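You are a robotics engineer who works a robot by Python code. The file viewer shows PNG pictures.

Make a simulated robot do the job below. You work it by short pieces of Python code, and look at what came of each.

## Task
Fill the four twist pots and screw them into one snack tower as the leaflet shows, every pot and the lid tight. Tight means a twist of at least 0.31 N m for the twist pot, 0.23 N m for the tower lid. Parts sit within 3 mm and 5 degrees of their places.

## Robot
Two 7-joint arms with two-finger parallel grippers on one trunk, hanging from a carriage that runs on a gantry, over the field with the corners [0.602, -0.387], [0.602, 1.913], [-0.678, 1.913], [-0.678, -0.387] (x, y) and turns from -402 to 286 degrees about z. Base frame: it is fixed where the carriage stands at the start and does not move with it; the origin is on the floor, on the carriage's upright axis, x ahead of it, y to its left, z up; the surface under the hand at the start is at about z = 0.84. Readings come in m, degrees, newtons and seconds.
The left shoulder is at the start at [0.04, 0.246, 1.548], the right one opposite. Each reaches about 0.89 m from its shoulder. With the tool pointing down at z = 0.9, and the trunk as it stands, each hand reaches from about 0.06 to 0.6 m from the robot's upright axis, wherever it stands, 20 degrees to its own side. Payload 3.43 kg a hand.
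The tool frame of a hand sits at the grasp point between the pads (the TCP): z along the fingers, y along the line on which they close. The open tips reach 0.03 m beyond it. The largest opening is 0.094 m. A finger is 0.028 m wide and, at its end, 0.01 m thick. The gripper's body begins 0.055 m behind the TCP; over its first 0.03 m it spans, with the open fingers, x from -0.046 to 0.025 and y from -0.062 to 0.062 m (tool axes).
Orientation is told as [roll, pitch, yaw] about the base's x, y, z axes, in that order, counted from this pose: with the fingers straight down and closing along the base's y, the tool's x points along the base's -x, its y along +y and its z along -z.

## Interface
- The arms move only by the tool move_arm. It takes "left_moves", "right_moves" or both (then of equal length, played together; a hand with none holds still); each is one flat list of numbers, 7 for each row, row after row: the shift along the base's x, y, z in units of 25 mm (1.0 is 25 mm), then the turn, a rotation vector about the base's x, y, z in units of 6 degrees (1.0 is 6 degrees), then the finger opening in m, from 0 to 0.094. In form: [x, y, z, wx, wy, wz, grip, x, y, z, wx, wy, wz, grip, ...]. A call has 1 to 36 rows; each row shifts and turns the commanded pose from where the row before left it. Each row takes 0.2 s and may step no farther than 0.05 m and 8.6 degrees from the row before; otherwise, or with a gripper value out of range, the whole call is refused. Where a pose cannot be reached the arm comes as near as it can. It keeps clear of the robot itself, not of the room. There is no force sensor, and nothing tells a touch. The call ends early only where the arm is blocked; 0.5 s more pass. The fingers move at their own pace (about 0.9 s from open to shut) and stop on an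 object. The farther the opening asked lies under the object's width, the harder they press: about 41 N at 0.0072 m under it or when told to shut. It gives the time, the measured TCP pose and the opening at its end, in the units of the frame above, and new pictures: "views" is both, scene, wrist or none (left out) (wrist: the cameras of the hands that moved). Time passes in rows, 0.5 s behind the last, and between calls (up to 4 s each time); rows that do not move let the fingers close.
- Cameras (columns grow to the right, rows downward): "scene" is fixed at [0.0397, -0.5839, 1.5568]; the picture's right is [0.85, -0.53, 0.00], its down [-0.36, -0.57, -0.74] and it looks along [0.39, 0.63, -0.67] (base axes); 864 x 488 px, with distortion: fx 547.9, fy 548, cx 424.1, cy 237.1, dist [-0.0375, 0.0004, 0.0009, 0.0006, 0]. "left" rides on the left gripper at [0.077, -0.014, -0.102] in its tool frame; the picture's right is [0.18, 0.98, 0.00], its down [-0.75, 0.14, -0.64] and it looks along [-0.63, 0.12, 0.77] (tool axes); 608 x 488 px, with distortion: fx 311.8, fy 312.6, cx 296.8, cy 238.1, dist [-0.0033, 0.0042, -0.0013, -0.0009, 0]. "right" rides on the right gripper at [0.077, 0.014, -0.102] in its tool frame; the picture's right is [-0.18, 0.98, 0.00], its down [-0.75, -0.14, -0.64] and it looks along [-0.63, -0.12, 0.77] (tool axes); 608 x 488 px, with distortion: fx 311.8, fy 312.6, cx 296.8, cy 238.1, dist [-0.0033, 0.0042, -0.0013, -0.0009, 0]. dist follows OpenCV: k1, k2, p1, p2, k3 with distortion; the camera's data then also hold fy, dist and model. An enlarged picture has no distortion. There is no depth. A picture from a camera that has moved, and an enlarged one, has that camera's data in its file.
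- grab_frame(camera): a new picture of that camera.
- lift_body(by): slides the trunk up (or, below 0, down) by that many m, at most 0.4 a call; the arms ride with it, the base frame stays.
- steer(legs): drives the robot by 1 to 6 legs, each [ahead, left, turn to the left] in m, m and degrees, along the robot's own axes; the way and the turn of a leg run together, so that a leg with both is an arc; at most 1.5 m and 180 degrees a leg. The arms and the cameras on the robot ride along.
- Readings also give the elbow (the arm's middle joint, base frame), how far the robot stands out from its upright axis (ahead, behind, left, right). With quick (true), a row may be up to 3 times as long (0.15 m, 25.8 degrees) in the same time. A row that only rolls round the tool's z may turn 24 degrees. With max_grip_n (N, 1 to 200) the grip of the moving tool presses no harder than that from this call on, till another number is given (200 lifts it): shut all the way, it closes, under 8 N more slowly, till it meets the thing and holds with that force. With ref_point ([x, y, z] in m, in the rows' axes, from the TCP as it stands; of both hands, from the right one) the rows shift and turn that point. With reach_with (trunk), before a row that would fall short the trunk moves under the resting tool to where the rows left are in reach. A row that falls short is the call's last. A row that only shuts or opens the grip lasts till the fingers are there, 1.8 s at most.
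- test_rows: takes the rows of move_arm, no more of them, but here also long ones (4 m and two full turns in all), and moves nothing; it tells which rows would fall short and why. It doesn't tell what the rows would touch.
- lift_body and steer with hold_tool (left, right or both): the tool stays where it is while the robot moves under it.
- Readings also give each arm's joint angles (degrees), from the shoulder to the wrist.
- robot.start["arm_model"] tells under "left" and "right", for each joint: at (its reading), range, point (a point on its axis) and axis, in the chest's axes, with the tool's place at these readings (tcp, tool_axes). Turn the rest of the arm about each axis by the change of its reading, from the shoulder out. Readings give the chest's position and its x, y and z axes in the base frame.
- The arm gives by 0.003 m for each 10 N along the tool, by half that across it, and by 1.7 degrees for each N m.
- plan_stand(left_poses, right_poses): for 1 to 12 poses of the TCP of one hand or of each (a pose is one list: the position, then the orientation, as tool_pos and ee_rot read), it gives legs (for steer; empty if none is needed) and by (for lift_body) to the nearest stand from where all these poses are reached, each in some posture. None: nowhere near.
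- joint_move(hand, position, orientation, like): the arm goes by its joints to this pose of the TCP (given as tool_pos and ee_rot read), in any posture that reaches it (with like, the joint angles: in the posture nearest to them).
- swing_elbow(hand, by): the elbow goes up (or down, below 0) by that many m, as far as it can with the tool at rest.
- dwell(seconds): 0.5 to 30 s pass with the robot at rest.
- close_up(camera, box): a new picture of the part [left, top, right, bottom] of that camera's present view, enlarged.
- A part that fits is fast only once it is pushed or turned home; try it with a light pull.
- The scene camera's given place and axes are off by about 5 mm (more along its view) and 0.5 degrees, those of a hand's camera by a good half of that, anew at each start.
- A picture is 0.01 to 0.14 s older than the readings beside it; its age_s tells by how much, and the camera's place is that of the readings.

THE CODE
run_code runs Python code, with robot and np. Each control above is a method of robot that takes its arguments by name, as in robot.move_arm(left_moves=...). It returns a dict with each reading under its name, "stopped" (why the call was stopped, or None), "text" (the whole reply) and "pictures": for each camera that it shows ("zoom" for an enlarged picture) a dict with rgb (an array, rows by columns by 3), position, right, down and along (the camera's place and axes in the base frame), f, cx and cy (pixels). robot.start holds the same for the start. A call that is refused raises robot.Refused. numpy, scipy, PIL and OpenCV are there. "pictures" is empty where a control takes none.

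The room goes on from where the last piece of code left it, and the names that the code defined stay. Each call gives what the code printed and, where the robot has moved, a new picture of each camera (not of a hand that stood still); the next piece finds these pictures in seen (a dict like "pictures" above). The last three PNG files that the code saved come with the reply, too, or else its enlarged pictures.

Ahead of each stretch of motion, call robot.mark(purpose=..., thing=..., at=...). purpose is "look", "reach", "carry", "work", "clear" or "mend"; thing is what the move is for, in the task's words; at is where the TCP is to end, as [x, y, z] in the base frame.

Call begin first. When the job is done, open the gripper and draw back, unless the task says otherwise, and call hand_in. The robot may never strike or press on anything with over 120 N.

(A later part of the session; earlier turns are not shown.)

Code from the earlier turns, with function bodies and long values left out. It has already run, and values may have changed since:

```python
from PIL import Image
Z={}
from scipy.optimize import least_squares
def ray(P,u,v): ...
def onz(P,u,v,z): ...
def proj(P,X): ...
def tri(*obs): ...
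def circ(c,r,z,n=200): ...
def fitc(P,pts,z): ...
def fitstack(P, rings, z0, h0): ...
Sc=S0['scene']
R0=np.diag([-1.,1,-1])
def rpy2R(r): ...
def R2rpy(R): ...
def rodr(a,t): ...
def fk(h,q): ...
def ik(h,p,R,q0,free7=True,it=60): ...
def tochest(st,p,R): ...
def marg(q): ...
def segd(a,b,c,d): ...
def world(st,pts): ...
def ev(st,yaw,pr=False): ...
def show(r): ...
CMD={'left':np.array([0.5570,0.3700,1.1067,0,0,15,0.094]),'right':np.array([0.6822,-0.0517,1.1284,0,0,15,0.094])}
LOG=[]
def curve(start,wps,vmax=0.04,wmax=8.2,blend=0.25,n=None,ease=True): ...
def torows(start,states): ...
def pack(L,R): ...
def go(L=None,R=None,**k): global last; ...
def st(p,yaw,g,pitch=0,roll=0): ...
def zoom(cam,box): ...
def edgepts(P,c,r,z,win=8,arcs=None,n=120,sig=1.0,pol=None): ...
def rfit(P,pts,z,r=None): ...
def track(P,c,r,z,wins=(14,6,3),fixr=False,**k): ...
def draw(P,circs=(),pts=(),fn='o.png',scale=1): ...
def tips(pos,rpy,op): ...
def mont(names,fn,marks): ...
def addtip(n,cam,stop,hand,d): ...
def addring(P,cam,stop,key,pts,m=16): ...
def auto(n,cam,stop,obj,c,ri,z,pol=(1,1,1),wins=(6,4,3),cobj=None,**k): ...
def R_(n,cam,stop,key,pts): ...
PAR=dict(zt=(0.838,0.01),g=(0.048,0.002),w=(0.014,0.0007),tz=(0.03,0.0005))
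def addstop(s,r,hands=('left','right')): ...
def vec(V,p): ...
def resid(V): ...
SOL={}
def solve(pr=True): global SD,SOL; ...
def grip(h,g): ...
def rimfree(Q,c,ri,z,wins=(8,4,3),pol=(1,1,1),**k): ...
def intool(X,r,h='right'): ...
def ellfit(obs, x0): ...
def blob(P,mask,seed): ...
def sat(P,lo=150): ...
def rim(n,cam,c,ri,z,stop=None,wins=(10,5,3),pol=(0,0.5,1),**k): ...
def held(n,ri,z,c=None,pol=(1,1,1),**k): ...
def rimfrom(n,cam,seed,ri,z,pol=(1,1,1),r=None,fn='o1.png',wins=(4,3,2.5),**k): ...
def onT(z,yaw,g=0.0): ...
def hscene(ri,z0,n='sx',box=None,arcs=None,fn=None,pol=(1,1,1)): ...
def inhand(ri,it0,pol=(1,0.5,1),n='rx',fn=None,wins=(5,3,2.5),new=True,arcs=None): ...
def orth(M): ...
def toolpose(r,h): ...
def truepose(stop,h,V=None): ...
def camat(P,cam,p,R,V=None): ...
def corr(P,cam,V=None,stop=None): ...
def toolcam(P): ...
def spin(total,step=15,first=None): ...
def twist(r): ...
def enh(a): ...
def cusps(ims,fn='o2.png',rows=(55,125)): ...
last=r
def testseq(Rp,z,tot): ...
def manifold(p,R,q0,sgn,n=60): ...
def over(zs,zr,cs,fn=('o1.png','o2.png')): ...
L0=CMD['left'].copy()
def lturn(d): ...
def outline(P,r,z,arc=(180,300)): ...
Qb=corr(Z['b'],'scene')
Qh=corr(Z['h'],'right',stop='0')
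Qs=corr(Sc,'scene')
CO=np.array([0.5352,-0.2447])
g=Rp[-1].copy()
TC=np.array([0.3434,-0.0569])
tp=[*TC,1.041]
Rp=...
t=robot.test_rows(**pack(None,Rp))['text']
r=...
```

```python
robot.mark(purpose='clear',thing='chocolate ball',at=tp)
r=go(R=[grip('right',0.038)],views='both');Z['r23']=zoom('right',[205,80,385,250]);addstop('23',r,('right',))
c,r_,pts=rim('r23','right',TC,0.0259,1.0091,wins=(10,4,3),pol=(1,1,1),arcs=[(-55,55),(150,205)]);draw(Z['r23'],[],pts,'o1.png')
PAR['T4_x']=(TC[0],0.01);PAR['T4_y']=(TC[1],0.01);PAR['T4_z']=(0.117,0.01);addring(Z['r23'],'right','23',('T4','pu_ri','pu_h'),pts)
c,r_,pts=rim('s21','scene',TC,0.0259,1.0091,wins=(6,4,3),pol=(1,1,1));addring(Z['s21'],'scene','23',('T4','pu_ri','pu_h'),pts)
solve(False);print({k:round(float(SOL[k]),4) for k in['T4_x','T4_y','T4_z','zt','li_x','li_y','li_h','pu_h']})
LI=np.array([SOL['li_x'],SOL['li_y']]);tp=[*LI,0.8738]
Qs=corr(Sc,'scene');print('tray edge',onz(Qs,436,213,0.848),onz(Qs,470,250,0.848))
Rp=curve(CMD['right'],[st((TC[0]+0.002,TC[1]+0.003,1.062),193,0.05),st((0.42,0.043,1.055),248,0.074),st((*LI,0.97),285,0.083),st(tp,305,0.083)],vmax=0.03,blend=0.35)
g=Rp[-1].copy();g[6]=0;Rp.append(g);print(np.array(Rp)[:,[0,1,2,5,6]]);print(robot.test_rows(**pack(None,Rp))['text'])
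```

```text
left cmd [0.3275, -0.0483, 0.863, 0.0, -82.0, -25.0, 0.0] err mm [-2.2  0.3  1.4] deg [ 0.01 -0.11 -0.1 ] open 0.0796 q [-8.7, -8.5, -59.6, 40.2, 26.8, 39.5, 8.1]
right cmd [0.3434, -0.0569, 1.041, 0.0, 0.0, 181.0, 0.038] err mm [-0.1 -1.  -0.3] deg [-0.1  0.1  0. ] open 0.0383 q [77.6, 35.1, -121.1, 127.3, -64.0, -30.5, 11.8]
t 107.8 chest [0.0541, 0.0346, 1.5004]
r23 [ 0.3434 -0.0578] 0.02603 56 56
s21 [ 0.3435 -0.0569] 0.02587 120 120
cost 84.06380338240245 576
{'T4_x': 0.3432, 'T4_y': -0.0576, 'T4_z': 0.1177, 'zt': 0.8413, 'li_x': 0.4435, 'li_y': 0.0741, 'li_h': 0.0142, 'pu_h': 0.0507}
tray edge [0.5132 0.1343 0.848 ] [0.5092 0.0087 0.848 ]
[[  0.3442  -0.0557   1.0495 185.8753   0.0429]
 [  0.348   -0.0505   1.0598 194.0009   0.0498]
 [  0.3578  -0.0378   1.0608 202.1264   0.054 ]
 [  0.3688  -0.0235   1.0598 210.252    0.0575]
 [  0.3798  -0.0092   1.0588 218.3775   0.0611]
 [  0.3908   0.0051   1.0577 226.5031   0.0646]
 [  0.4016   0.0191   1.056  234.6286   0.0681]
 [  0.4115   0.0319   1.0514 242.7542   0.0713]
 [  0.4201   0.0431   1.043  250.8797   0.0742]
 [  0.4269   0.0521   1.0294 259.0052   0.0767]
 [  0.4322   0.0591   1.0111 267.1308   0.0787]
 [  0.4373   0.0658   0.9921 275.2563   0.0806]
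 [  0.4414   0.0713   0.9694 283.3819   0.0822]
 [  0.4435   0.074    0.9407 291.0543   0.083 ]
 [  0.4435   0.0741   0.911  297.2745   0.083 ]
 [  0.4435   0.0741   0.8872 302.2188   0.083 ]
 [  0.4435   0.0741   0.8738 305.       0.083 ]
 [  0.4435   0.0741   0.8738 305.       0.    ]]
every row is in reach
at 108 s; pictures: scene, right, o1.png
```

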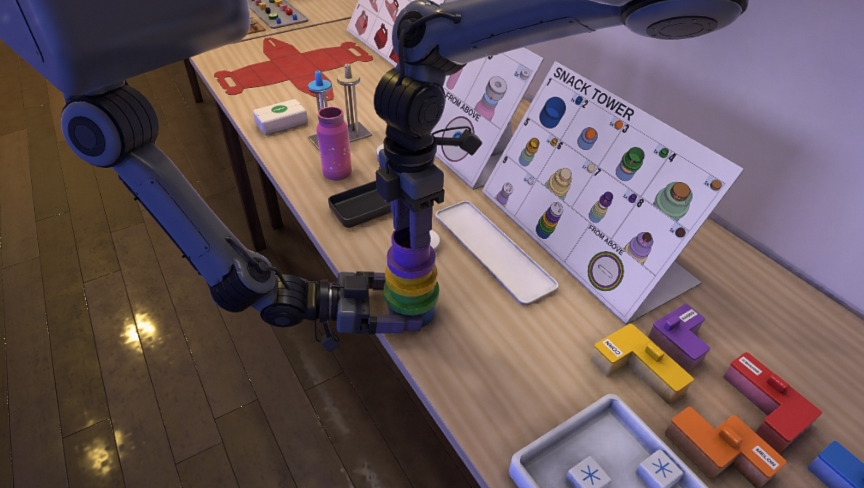

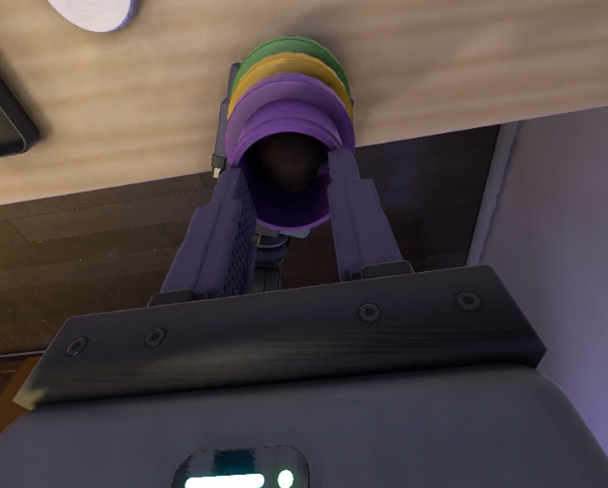

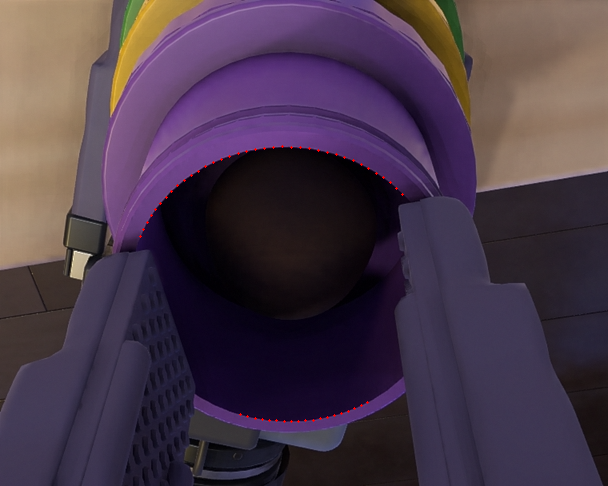

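```python
robot.mark(purpose='reach',thing='tower lid',at=tp)
r=go(R=Rp,max_grip_n=18,views='both');Z['r24']=zoom('right',[195,90,390,270])
Q=toolcam(Z['r24']);draw(Q,[((0,0),0.033,0.8555-0.8738),((0,0),0.0336,0.8413-0.8738)],fn='o1.png',scale=1.5)
```

```text
left cmd [0.3275, -0.0483, 0.863, 0.0, -82.0, -25.0, 0.0] err mm [-2.2  0.3  1.4] deg [ 0.05 -0.02 -0.2 ] open 0.0796 q [-8.8, -8.3, -59.7, 40.6, 26.8, 39.3, 8.0]
right cmd [0.4435, 0.0741, 0.8738, 0.0, 0.0, 305.0, 0.0] err mm [ 0.5 -0.6 -0.8] deg [-0.2   0.11 -0.  ] open 0.0668 q [65.2, 6.7, -126.9, 72.0, -45.6, -12.4, -131.4]
t 113.1 chest [0.0553, 0.0349, 1.4989]
at 113 s; pictures: scene, right, o1.png
```

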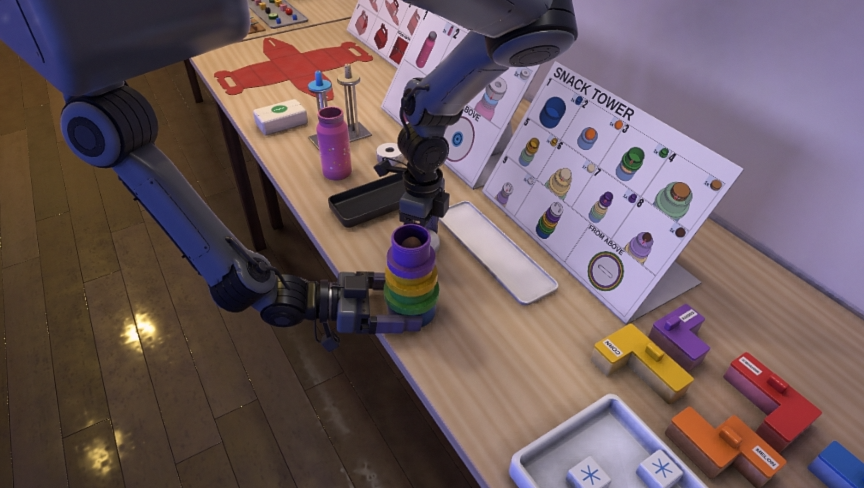

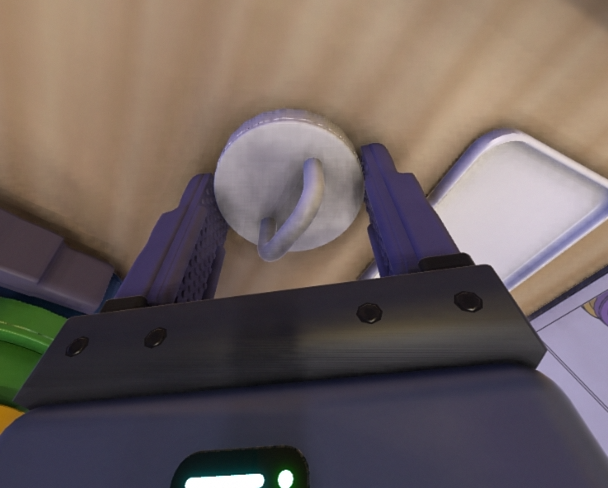

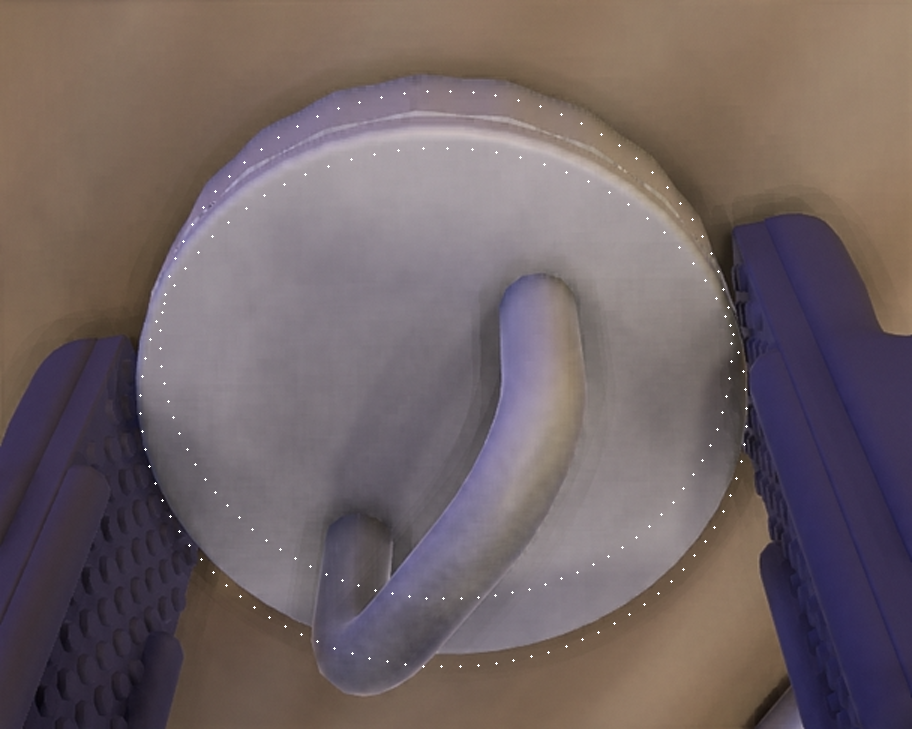

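```python
Q=toolcam(Z['r24'])
top=np.array([(139,370),(200,222),(300,150),(430,124),(560,150),(680,235),(720,503),(620,607),(500,650),(250,595),(180,525)])/1.5
bot=np.array([(200,192),(265,130),(340,90),(420,74),(500,81),(600,117),(680,188)])/1.5
for dz in(0,0.0007,-0.0007):print(dz,fitc(Q,top,0.8555-0.8738+dz),rfit(Q,bot,0.8413-0.8738+dz,0.0338)[0])
OFF=np.array([0.0018,0,0]);TC=np.array([0.3433,-0.0573])
for yw in(364,368):
    Rp=curve(CMD['right'],[st((LI[0]-0.002,LI[1]-0.002,0.96),318,0),st((0.41,0.03,1.072),342,0),onT(1.07,yw-5),onT(1.047,yw)],vmax=0.032,blend=0.4)
    for tot in(345,350,355,360):print(yw,tot,len(Rp),testseq(Rp,1.032,tot)[:130])
print(np.array(Rp)[:,[0,1,2,5]])
```

```text
0 (array([-0.002 ,  0.0001]), np.float64(0.03298831442385288), np.float64(0.0003988231337445358)) [-0.0014  0.0001]
0.0007 (array([-0.0024,  0.0002]), np.float64(0.0327929296595933), np.float64(0.00039646096503935524)) [-0.0015  0.0002]
-0.0007 (array([-0.0016,  0.    ]), np.float64(0.03318369918811244), np.float64(0.0004011853024496817)) [-0.0012  0.0001]
364 345 12 every row is in reach
364 350 12 every row is in reach
364 355 12 every row is in reach
364 360 12 right hand would fall short: row 17 (row 17: joint 5, 7 at its end (1 is at the shoulder); short by 0.002 m and 7.0 degrees; anoth
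368 345 12 every row is in reach
368 350 12 every row is in reach
368 355 12 every row is in reach
368 360 12 right hand would fall short: row 17 (row 17: joint 5, 7 at its end (1 is at the shoulder); short by 0.002 m and 3.0 degrees; anoth
[[  0.4431   0.0737   0.8919 307.724 ]
 [  0.4424   0.073    0.922  312.2641]
 [  0.4402   0.0702   0.9518 317.1404]
 [  0.435    0.0634   0.9807 322.6009]
 [  0.4279   0.0539   1.0084 328.3638]
 [  0.42     0.0434   1.0355 334.2533]
 [  0.4085   0.0279   1.0584 340.8265]
 [  0.3921   0.006    1.0702 347.6216]
 [  0.3742  -0.0181   1.0709 353.584 ]
 [  0.3562  -0.0423   1.0703 359.4016]
 [  0.3451  -0.0571   1.0606 365.0535]
 [  0.3451  -0.057    1.047  368.    ]]
at 113 s; pictures: scene
```

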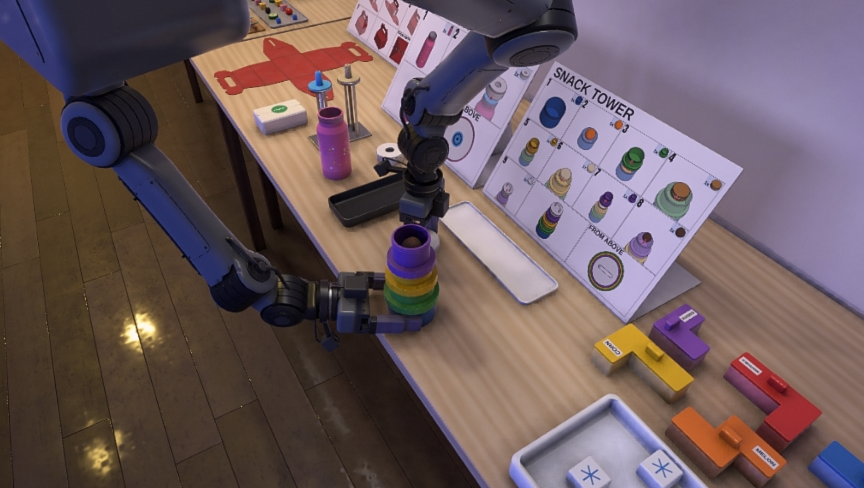

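```python
OFF=np.array([0.0016,0.0001,0]);yw=367
e=onT(1.047,yw);e[:2]+=[-0.0004,0.0003]
Rp=curve(CMD['right'],[st((LI[0]-0.002,LI[1]-0.002,0.96),318,0),st((0.41,0.03,1.072),342,0),onT(1.07,yw-5),e],vmax=0.032,blend=0.4)
robot.mark(purpose='carry',thing='tower lid',at=e[:3].tolist())
r=go(R=Rp,views='both')
Z['r25']=zoom('right',[195,25,390,270])
u,v=proj(corr(Sc,'scene'),[*TC,1.0])[0];Z['s25']=zoom('scene',[u-72,v-48,u+72,v+48])
zb=1.047-0.0322
over('s25','r25',[(TC,0.033,zb+0.0142),(TC,0.0338,zb),(TC,0.0378,0.959)])
```

```text
left cmd [0.3275, -0.0483, 0.863, 0.0, -82.0, -25.0, 0.0] err mm [-2.2  0.2  1.4] deg [ 0.01 -0.11 -0.1 ] open 0.0796 q [-8.8, -8.3, -59.7, 40.6, 26.7, 39.3, 8.0]
right cmd [0.3445, -0.0569, 1.047, 0.0, 0.0, 367.0, 0.0] err mm [ 0.6  0.7 -1.2] deg [-0.01  0.1   0.2 ] open 0.0668 q [90.2, 27.0, -135.6, 128.8, -51.3, -26.3, -169.9]
t 115.9 chest [0.0553, 0.0349, 1.4989]
at 116 s; pictures: scene, right, o1.png, o2.png
```

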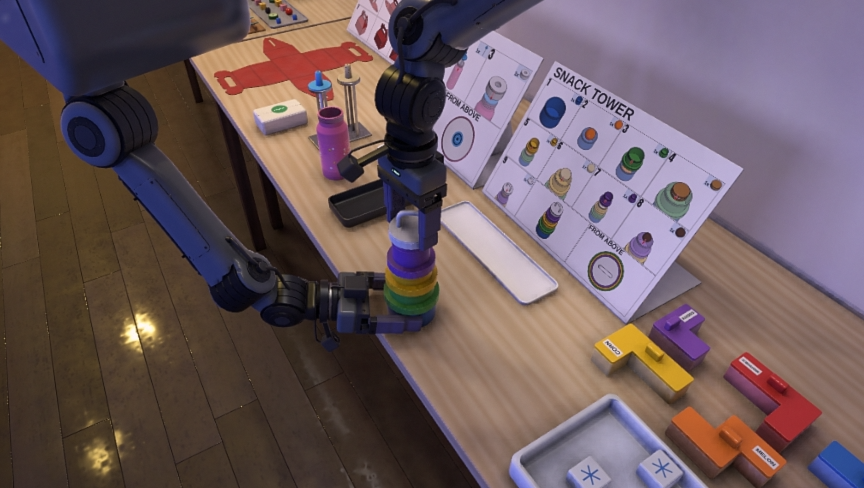

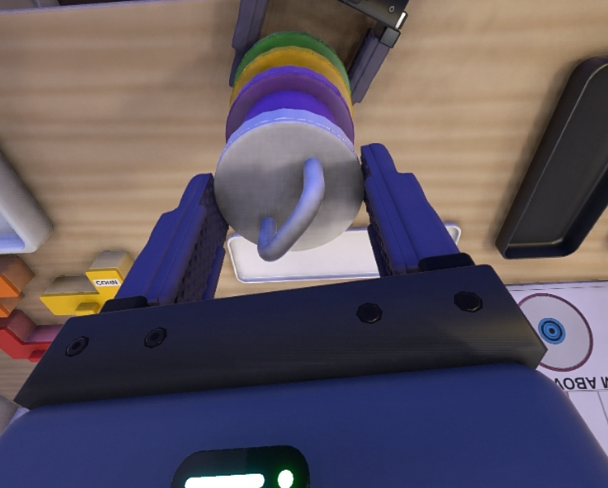

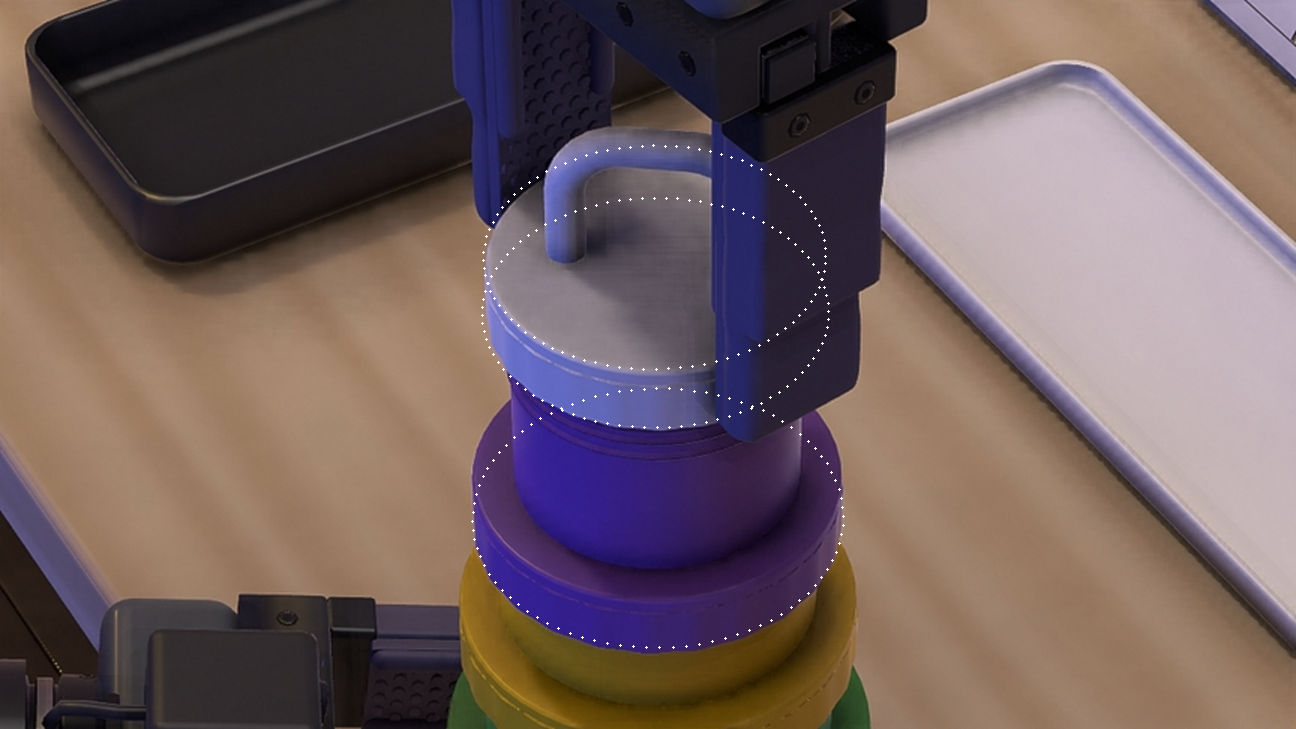

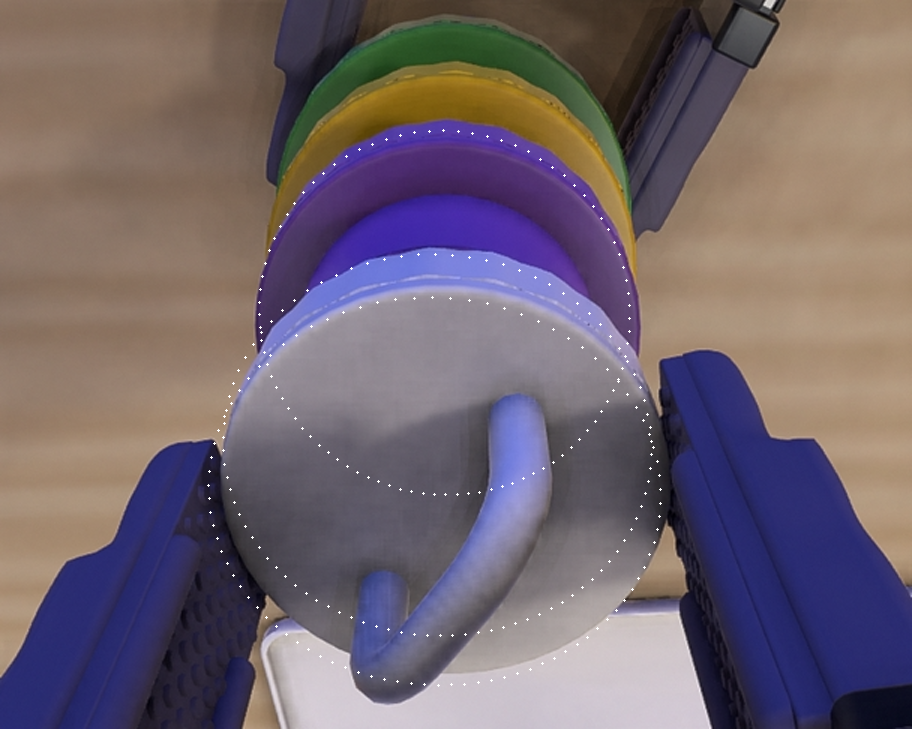

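```python
a=CMD['right'].copy();a[:2]+=[-0.0005,-0.0007];a[2]=1.0445;b=a.copy();b[2]=1.0335;b[:2]+=[0.0003,0.0002]
Rp=[a]+curve(a,[b],vmax=0.006)
robot.mark(purpose='carry',thing='tower lid',at=b[:3].tolist())
r=go(R=Rp,views='both');twist(r)
def lidz(n,z0,arc=(150,262)):
    u,v=proj(corr(Sc,'scene'),[*TC,1.0])[0];Z[n]=zoom('scene',[u-72,v-48,u+72,v+48]);Q=corr(Z[n],'scene')
    pts=edgepts(Q,TC,0.0336,z0,win=12,arcs=[(200,262)],pol=(-1,-1,0));c,_,ok=rfit(Q,pts,z0,0.0336)
    zs=[least_squares(lambda z:[np.linalg.norm(onz(Q,u,v,z[0])[:2]-TC)-0.0336],[z0],x_scale=0.001).x[0] for u,v in pts]
    print('lid lower edge z',np.median(zs).round(4),np.std(zs).round(4),len(zs));draw(Z[n],[],pts,'o1.png')
lidz('s26',1.003);Z['r26']=zoom('right',[195,90,390,270]);HIST=[Z['r24'],Z['r26']]
Image.fromarray(np.hstack([h['rgb'] for h in HIST])).save('o2.png')
```

```text
left cmd [0.3275, -0.0483, 0.863, 0.0, -82.0, -25.0, 0.0] err mm [-2.1  0.1  1.3] deg [ 0.08  0.07 -0.2 ] open 0.0796 q [-8.8, -8.4, -59.7, 40.4, 26.7, 39.4, 8.0]
right cmd [0.3443, -0.0574, 1.0335, 0.0, 0.0, 367.0, 0.0] err mm [-0.9 -0.3  1.6] deg [0.17 0.22 0.1 ] open 0.0668 q [88.5, 26.9, -136.2, 127.3, -50.1, -27.3, -171.4]
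t 116.8 chest [0.0554, 0.0348, 1.4991]
lag {'left': array([ 0.08,  0.07, -0.2 ]), 'right': array([0.14, 0.18, 0.14])}
lid lower edge z 1.002 0.0006 21
at 117 s; pictures: scene, right, o1.png, o2.png
```

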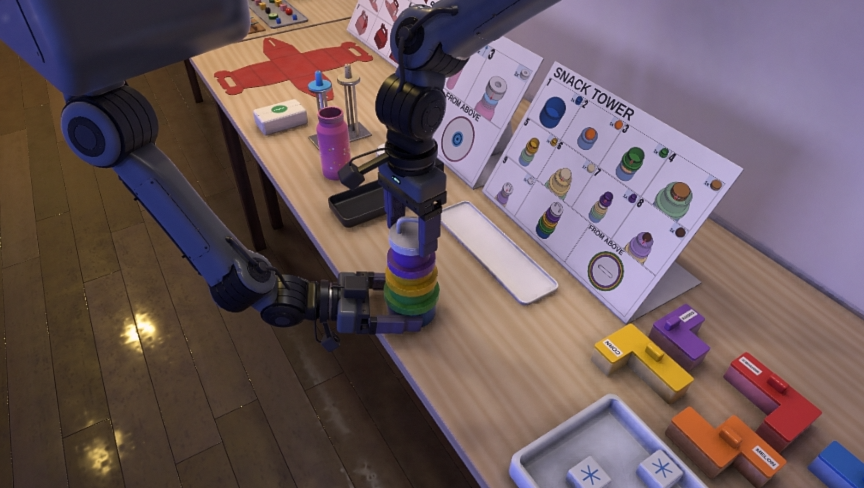

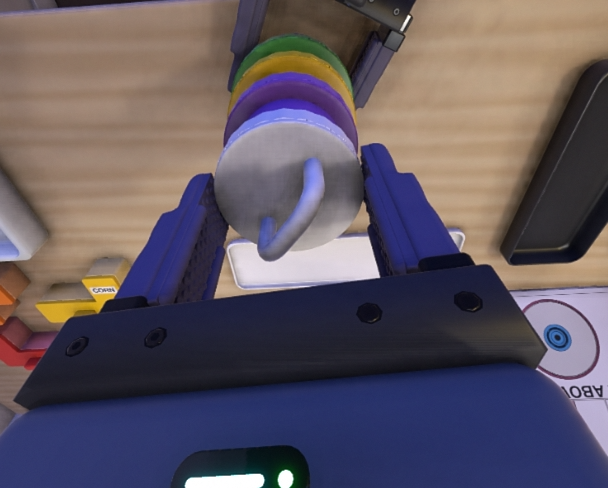

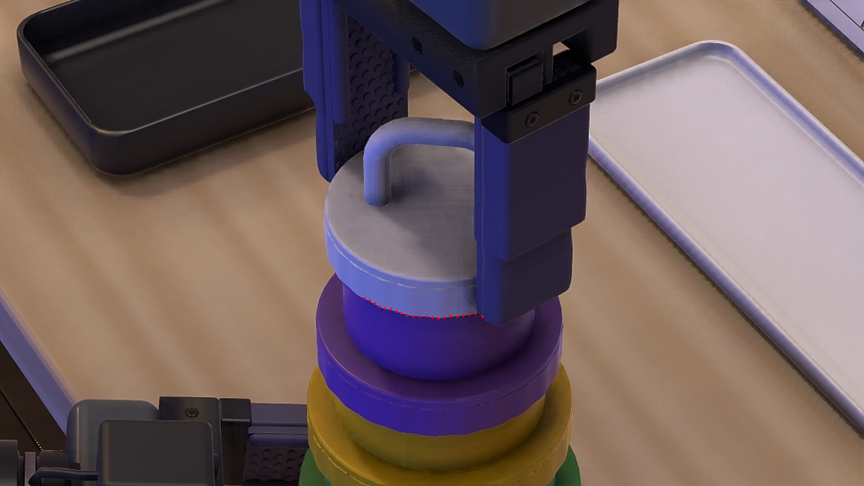

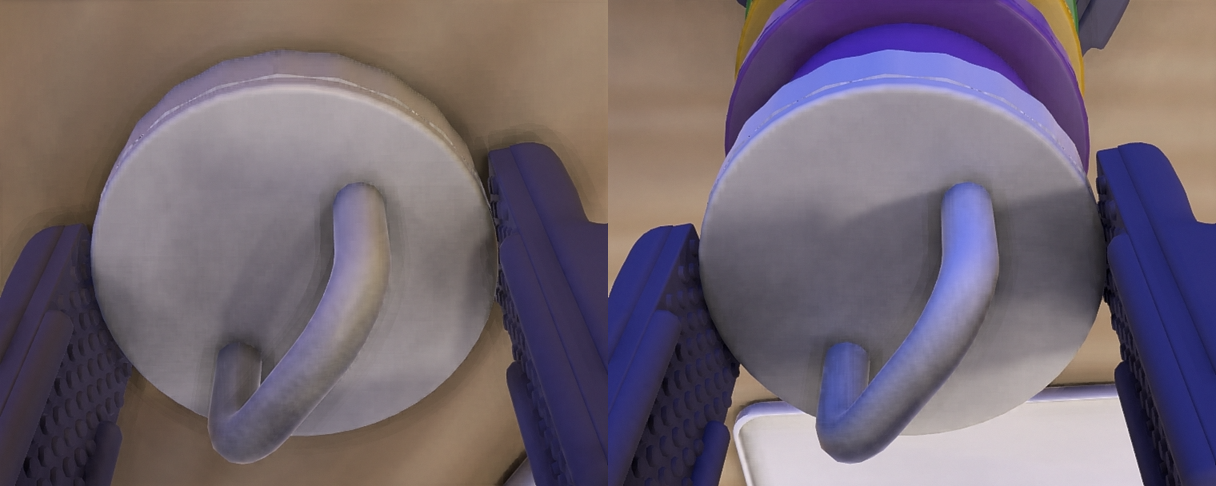

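```python
robot.mark(purpose='work',thing='tower lid',at=[*TC,1.032])
def lidturn(steps,dz=0.0,dc=(0,0)):
    global last
    s=CMD['right'].copy();ref=rpy2R(s[3:6])@OFF;cen=s[:3]+ref;rows=[]
    for i,d in enumerate(steps):
        sh=np.array([*dc,dz]) if i==0 else np.zeros(3)
        rows+=[*(sh/0.025),0,0,-d/6,0.0];cen=cen+sh;s[5]-=d
    r=robot.move_arm(right_moves=[float(x) for x in rows],ref_point=[float(x) for x in ref],views='both');last=r
    s[:3]=cen-rpy2R(s[3:6])@OFF;CMD['right']=s;LOG.append(dict(r=r,cmd={h:CMD[h].copy() for h in CMD}))
    print(r['stopped'],r['time'],'cmd',s.round(4),'err',((np.array(r['right_tool_pos'])-s[:3])*1000).round(1),r['right_joint angles'],r['right_opening'],r['left_opening']);twist(r);return r
try:
    r=lidturn([7]+[16]*20+[8],dz=-0.0015,dc=(0.0004,0.0))
    lidz('s27',0.999);Z['r27']=zoom('right',[195,90,390,270]);HIST.append(Z['r27']);Image.fromarray(np.hstack([h['rgb'] for h in HIST[-2:]])).save('o2.png')
except robot.Refused as e: print('refused',e)
```

```text
None 121.8 cmd [ 0.3445 -0.0567  1.032   0.      0.     32.      0.    ] err [-1.   0.9  0.4] [63.4, 40.0, -105.3, 125.2, -74.1, -35.2, 155.9] 0.0668 0.0796
lag {'left': array([-0.01, -0.11, -0.3 ]), 'right': array([ 0.17,  0.01, -0.09])}
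lid lower edge z 0.9987 0.0001 21
at 122 s; pictures: scene, right, o1.png, o2.png
```

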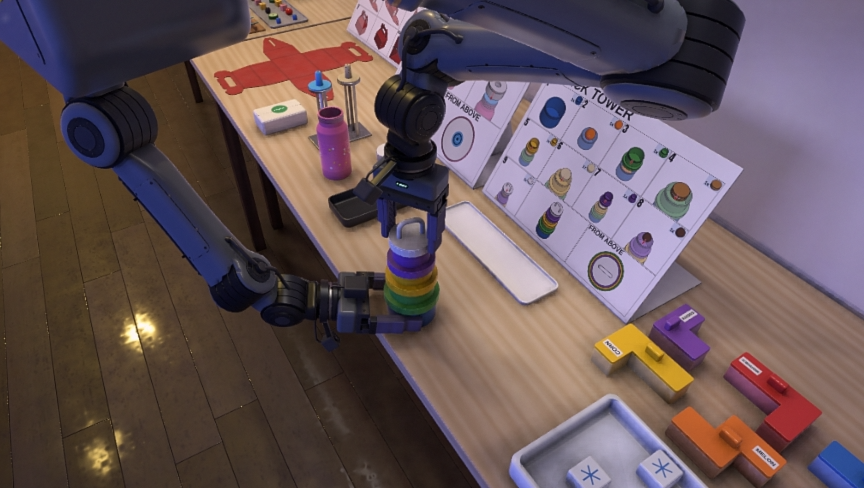

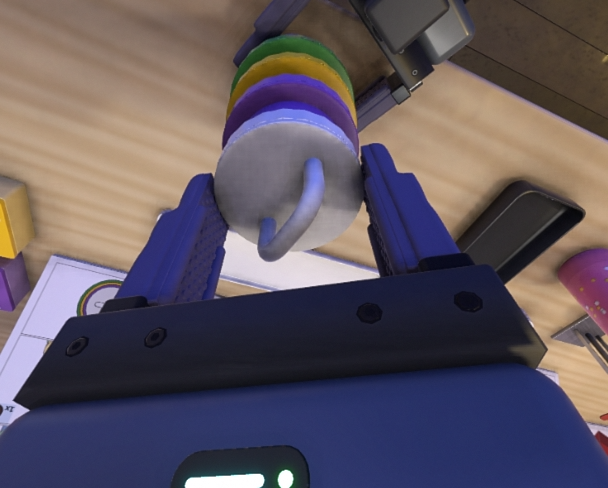

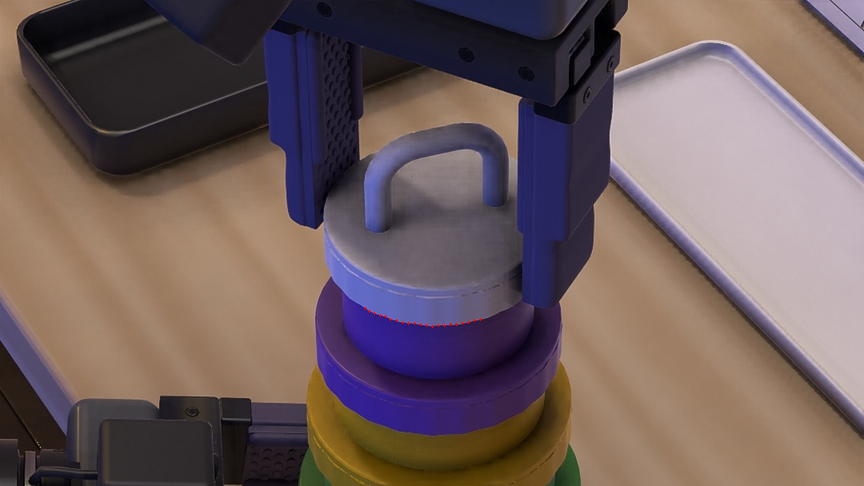

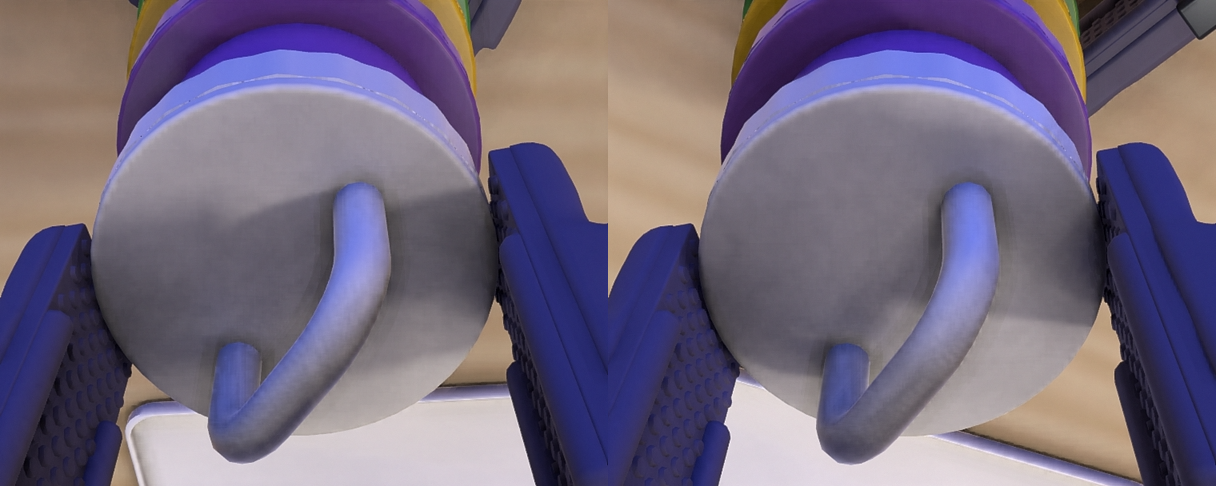

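```python
r=lidturn([6,6,4,3])
lidz('s28',0.999);Z['r28']=zoom('right',[195,90,390,270]);HIST.append(Z['r28']);Image.fromarray(np.hstack([h['rgb'] for h in HIST[-2:]])).save('o2.png')
```

```text
None 123.0 cmd [ 0.3447 -0.0572  1.032   0.      0.     13.      0.    ] err [ 1.1 -0.3 -0.9] [54.0, 41.8, -94.3, 124.3, -80.5, -38.1, 172.0] 0.0668 0.0796
lag {'left': array([ 0.14,  0.16, -0.8 ]), 'right': array([ 0.23, -0.11,  0.05])}
lid lower edge z 0.9986 0.0004 21
at 123 s; pictures: scene, right, o1.png, o2.png
```

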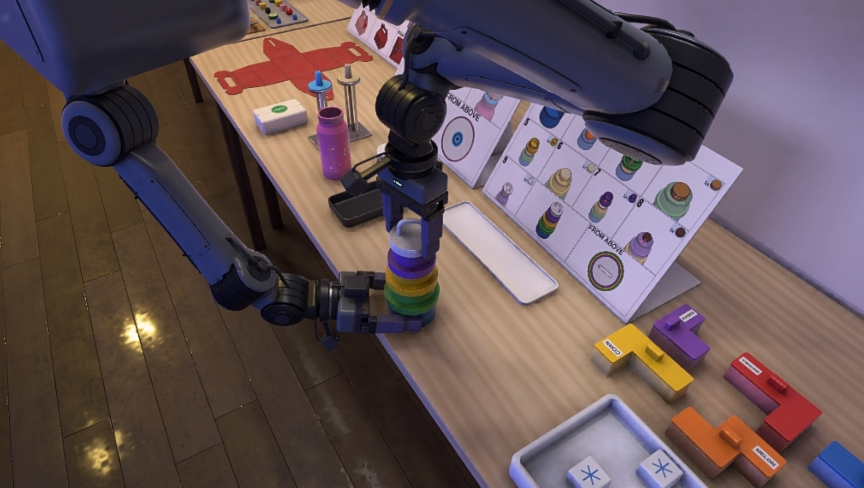

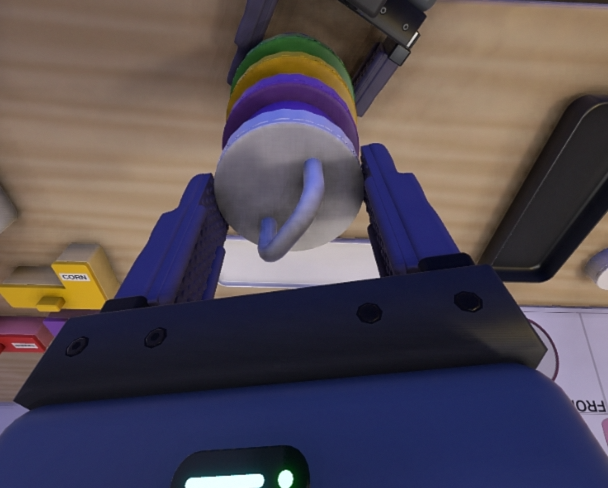

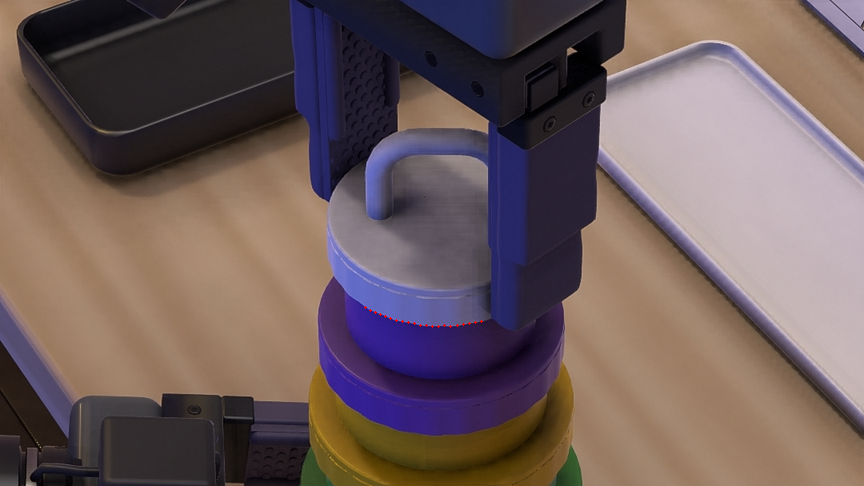

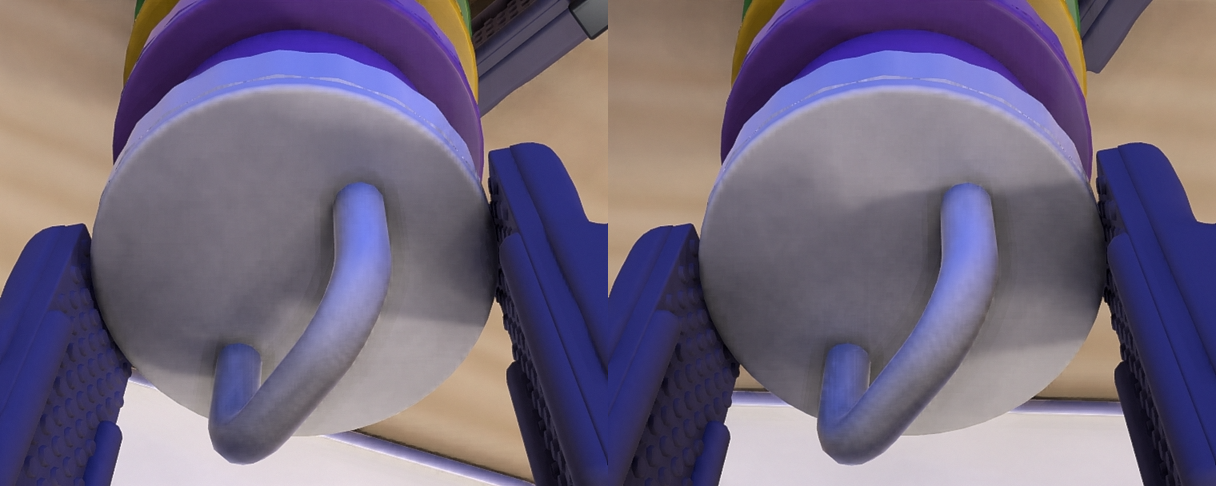

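```python
robot.mark(purpose='work',thing='tower lid',at=[*TC,1.032])
r=go(R=[grip('right',0.08)],views='both');twist(r)
Z['s29']=zoom('scene',[340,245,484,335])
for nm,r_,z,N in(('green',0.0456,0.884,25),('yellow',0.0417,0.9224,24),('purple',0.0378,0.9583,25)):
    o=outline(Z['s29'],r_,z);print(nm,[(round(b[0]*2000,2),round(b[2],1)) for b in o if b[1]==N])
```

```text
left cmd [0.3275, -0.0483, 0.863, 0.0, -82.0, -25.0, 0.0] err mm [-2.2  0.3  1.4] deg [-0.08 -0.18 -0.3 ] open 0.0796 q [-8.6, -8.5, -59.7, 39.9, 27.0, 39.7, 8.3]
right cmd [0.3447, -0.0572, 1.032, 0.0, 0.0, 13.0, 0.08] err mm [ 1.3 -0.4 -0.9] deg [ 0.14 -0.17  0.  ] open 0.0798 q [54.1, 41.7, -94.4, 124.2, -80.5, -38.1, 172.1]
t 123.7 chest [0.0543, 0.0347, 1.5004]
lag {'left': array([-0.08, -0.18, -0.3 ]), 'right': array([ 0.16, -0.14,  0.06])}
green [(np.float64(0.2), np.float64(8.2))]
yellow [(np.float64(0.21), np.float64(9.2))]
purple [(np.float64(0.18), np.float64(6.0))]
at 124 s; pictures: scene, right, 260_zoom.png
```

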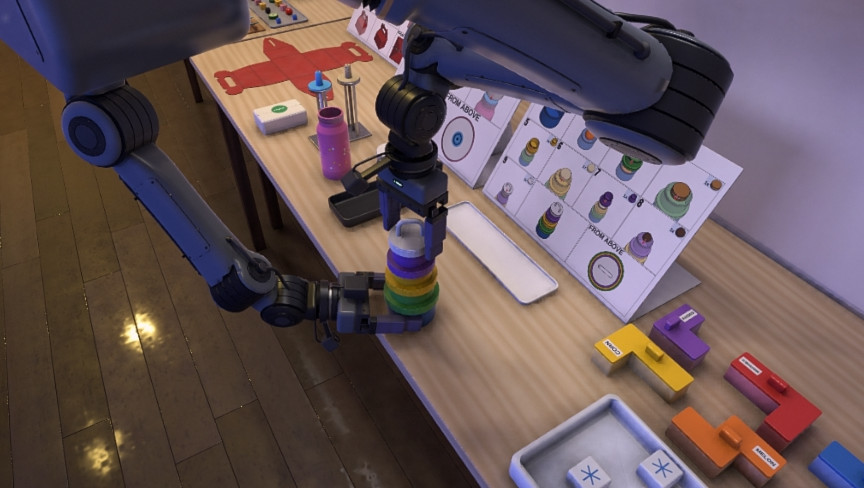

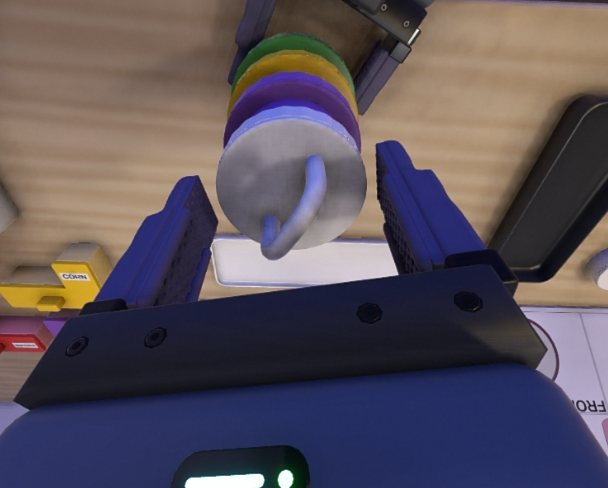

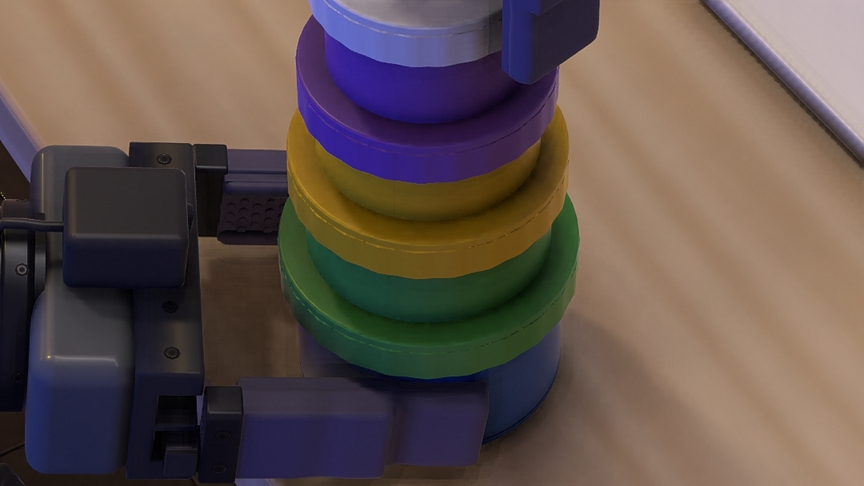

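```python
Z['r29']=zoom('right',[195,90,390,270]);Q=toolcam(Z['r29']);zt_=0.9986+0.0142-1.0315
c,r_,pts,n_=track(Q,(-0.003,0.001),0.033,zt_,wins=(8,4,3),pol=(-1,-1,-1),arcs=[(100,260)],fixr=True);print(c,len(pts));draw(Z['r29'],[],pts,'o1.png')
p,R=toolpose(last,'right');print('lid centre in base',p[:2]+(R@R0)[:2,:2]@c)
OFF=np.zeros(3);TC=np.array([0.3431,-0.0571])
a=st((*TC,1.0322),20,0.08);Rp=[a]
for d in(18,20,15):a=a.copy();a[5]+=d;Rp.append(a)
g=a.copy();g[6]=0;Rp.append(g)
r=go(R=Rp,max_grip_n=19,views='both');twist(r)
Z['r30']=zoom('right',[195,90,390,270]);HIST=[Z['r30']]
```

```text
[-0.0027  0.0014] 53
lid centre in base [ 0.3427 -0.057 ]
left cmd [0.3275, -0.0483, 0.863, 0.0, -82.0, -25.0, 0.0] err mm [-2.1  0.5  1.4] deg [ 0.06 -0.03 -0.  ] open 0.0796 q [-8.5, -8.8, -59.6, 39.3, 27.0, 40.0, 8.3]
right cmd [0.3431, -0.0571, 1.0322, 0.0, 0.0, 73.0, 0.0] err mm [-0.9 -0.1 -1.6] deg [-0.1   0.03 -0.2 ] open 0.066 q [66.3, 39.1, -109.5, 125.0, -71.1, -34.5, 115.4]
t 126.3 chest [0.0549, 0.0339, 1.5024]
lag {'left': array([ 0.06, -0.03, -0.  ]), 'right': array([-0.04,  0.03, -0.2 ])}
at 126 s; pictures: scene, right, o1.png
```

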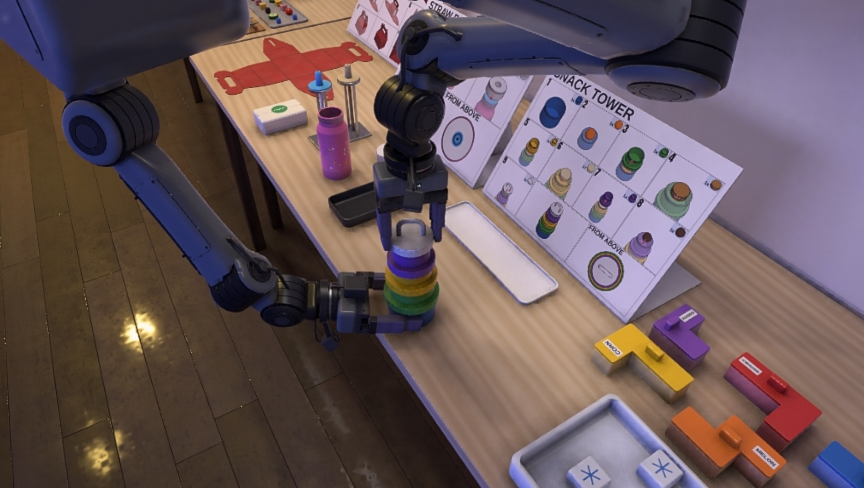

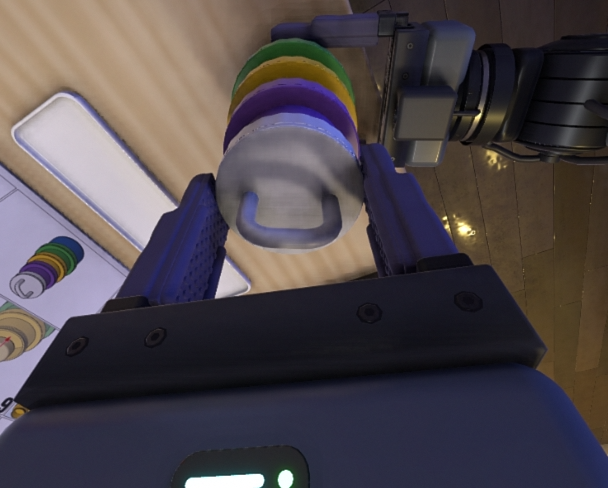

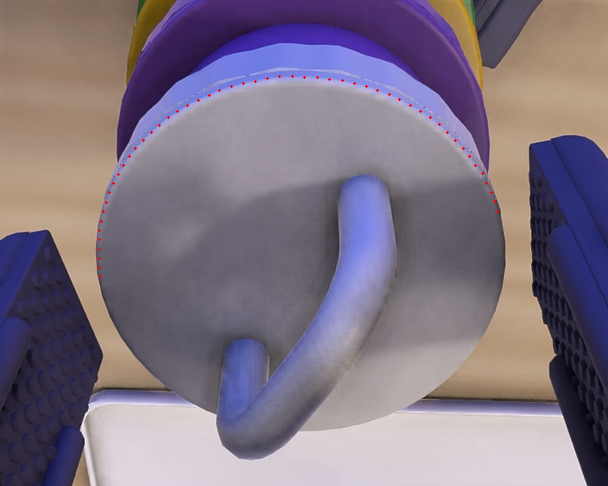

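```python
def phases(n):
    Z[n]=zoom('scene',[340,245,484,335])
    print([(nm,[round(float(b[2]),1) for b in outline(Z[n],r_,z) if b[1]==N][0]) for nm,r_,z,N in(('green',0.0456,0.884,25),('yellow',0.0417,0.9224,24),('purple',0.0378,0.9583,25))])
phases('s30')
r=go(R=spin(24,step=6),views='both');twist(r);phases('s31')
Z['r31']=zoom('right',[195,90,390,270]);HIST.append(Z['r31']);Image.fromarray(np.hstack([h['rgb'] for h in HIST[-2:]])).save('o2.png')
```

```text
[('green', 8.4), ('yellow', 9.6), ('purple', 6.1)]
left cmd [0.3275, -0.0483, 0.863, 0.0, -82.0, -25.0, 0.0] err mm [-2.3 -0.1  1.3] deg [-0.03 -0.1  -1.4 ] open 0.0796 q [-8.4, -7.4, -60.9, 41.4, 26.3, 38.7, 8.4]
right cmd [0.3431, -0.0571, 1.0322, 0.0, 0.0, 49.0, 0.0] err mm [-1.1 -0.2 -1.7] deg [0.14 0.01 1.2 ] open 0.0663 q [65.4, 39.5, -108.0, 125.3, -72.4, -34.7, 138.1]
t 127.7 chest [0.0543, 0.0344, 1.4988]
lag {'left': array([-0.03, -0.1 , -1.4 ]), 'right': array([0.06, 0.03, 1.22])}
[('green', 7.3), ('yellow', 8.2), ('purple', 0.1)]
at 128 s; pictures: scene, right, o2.png
```

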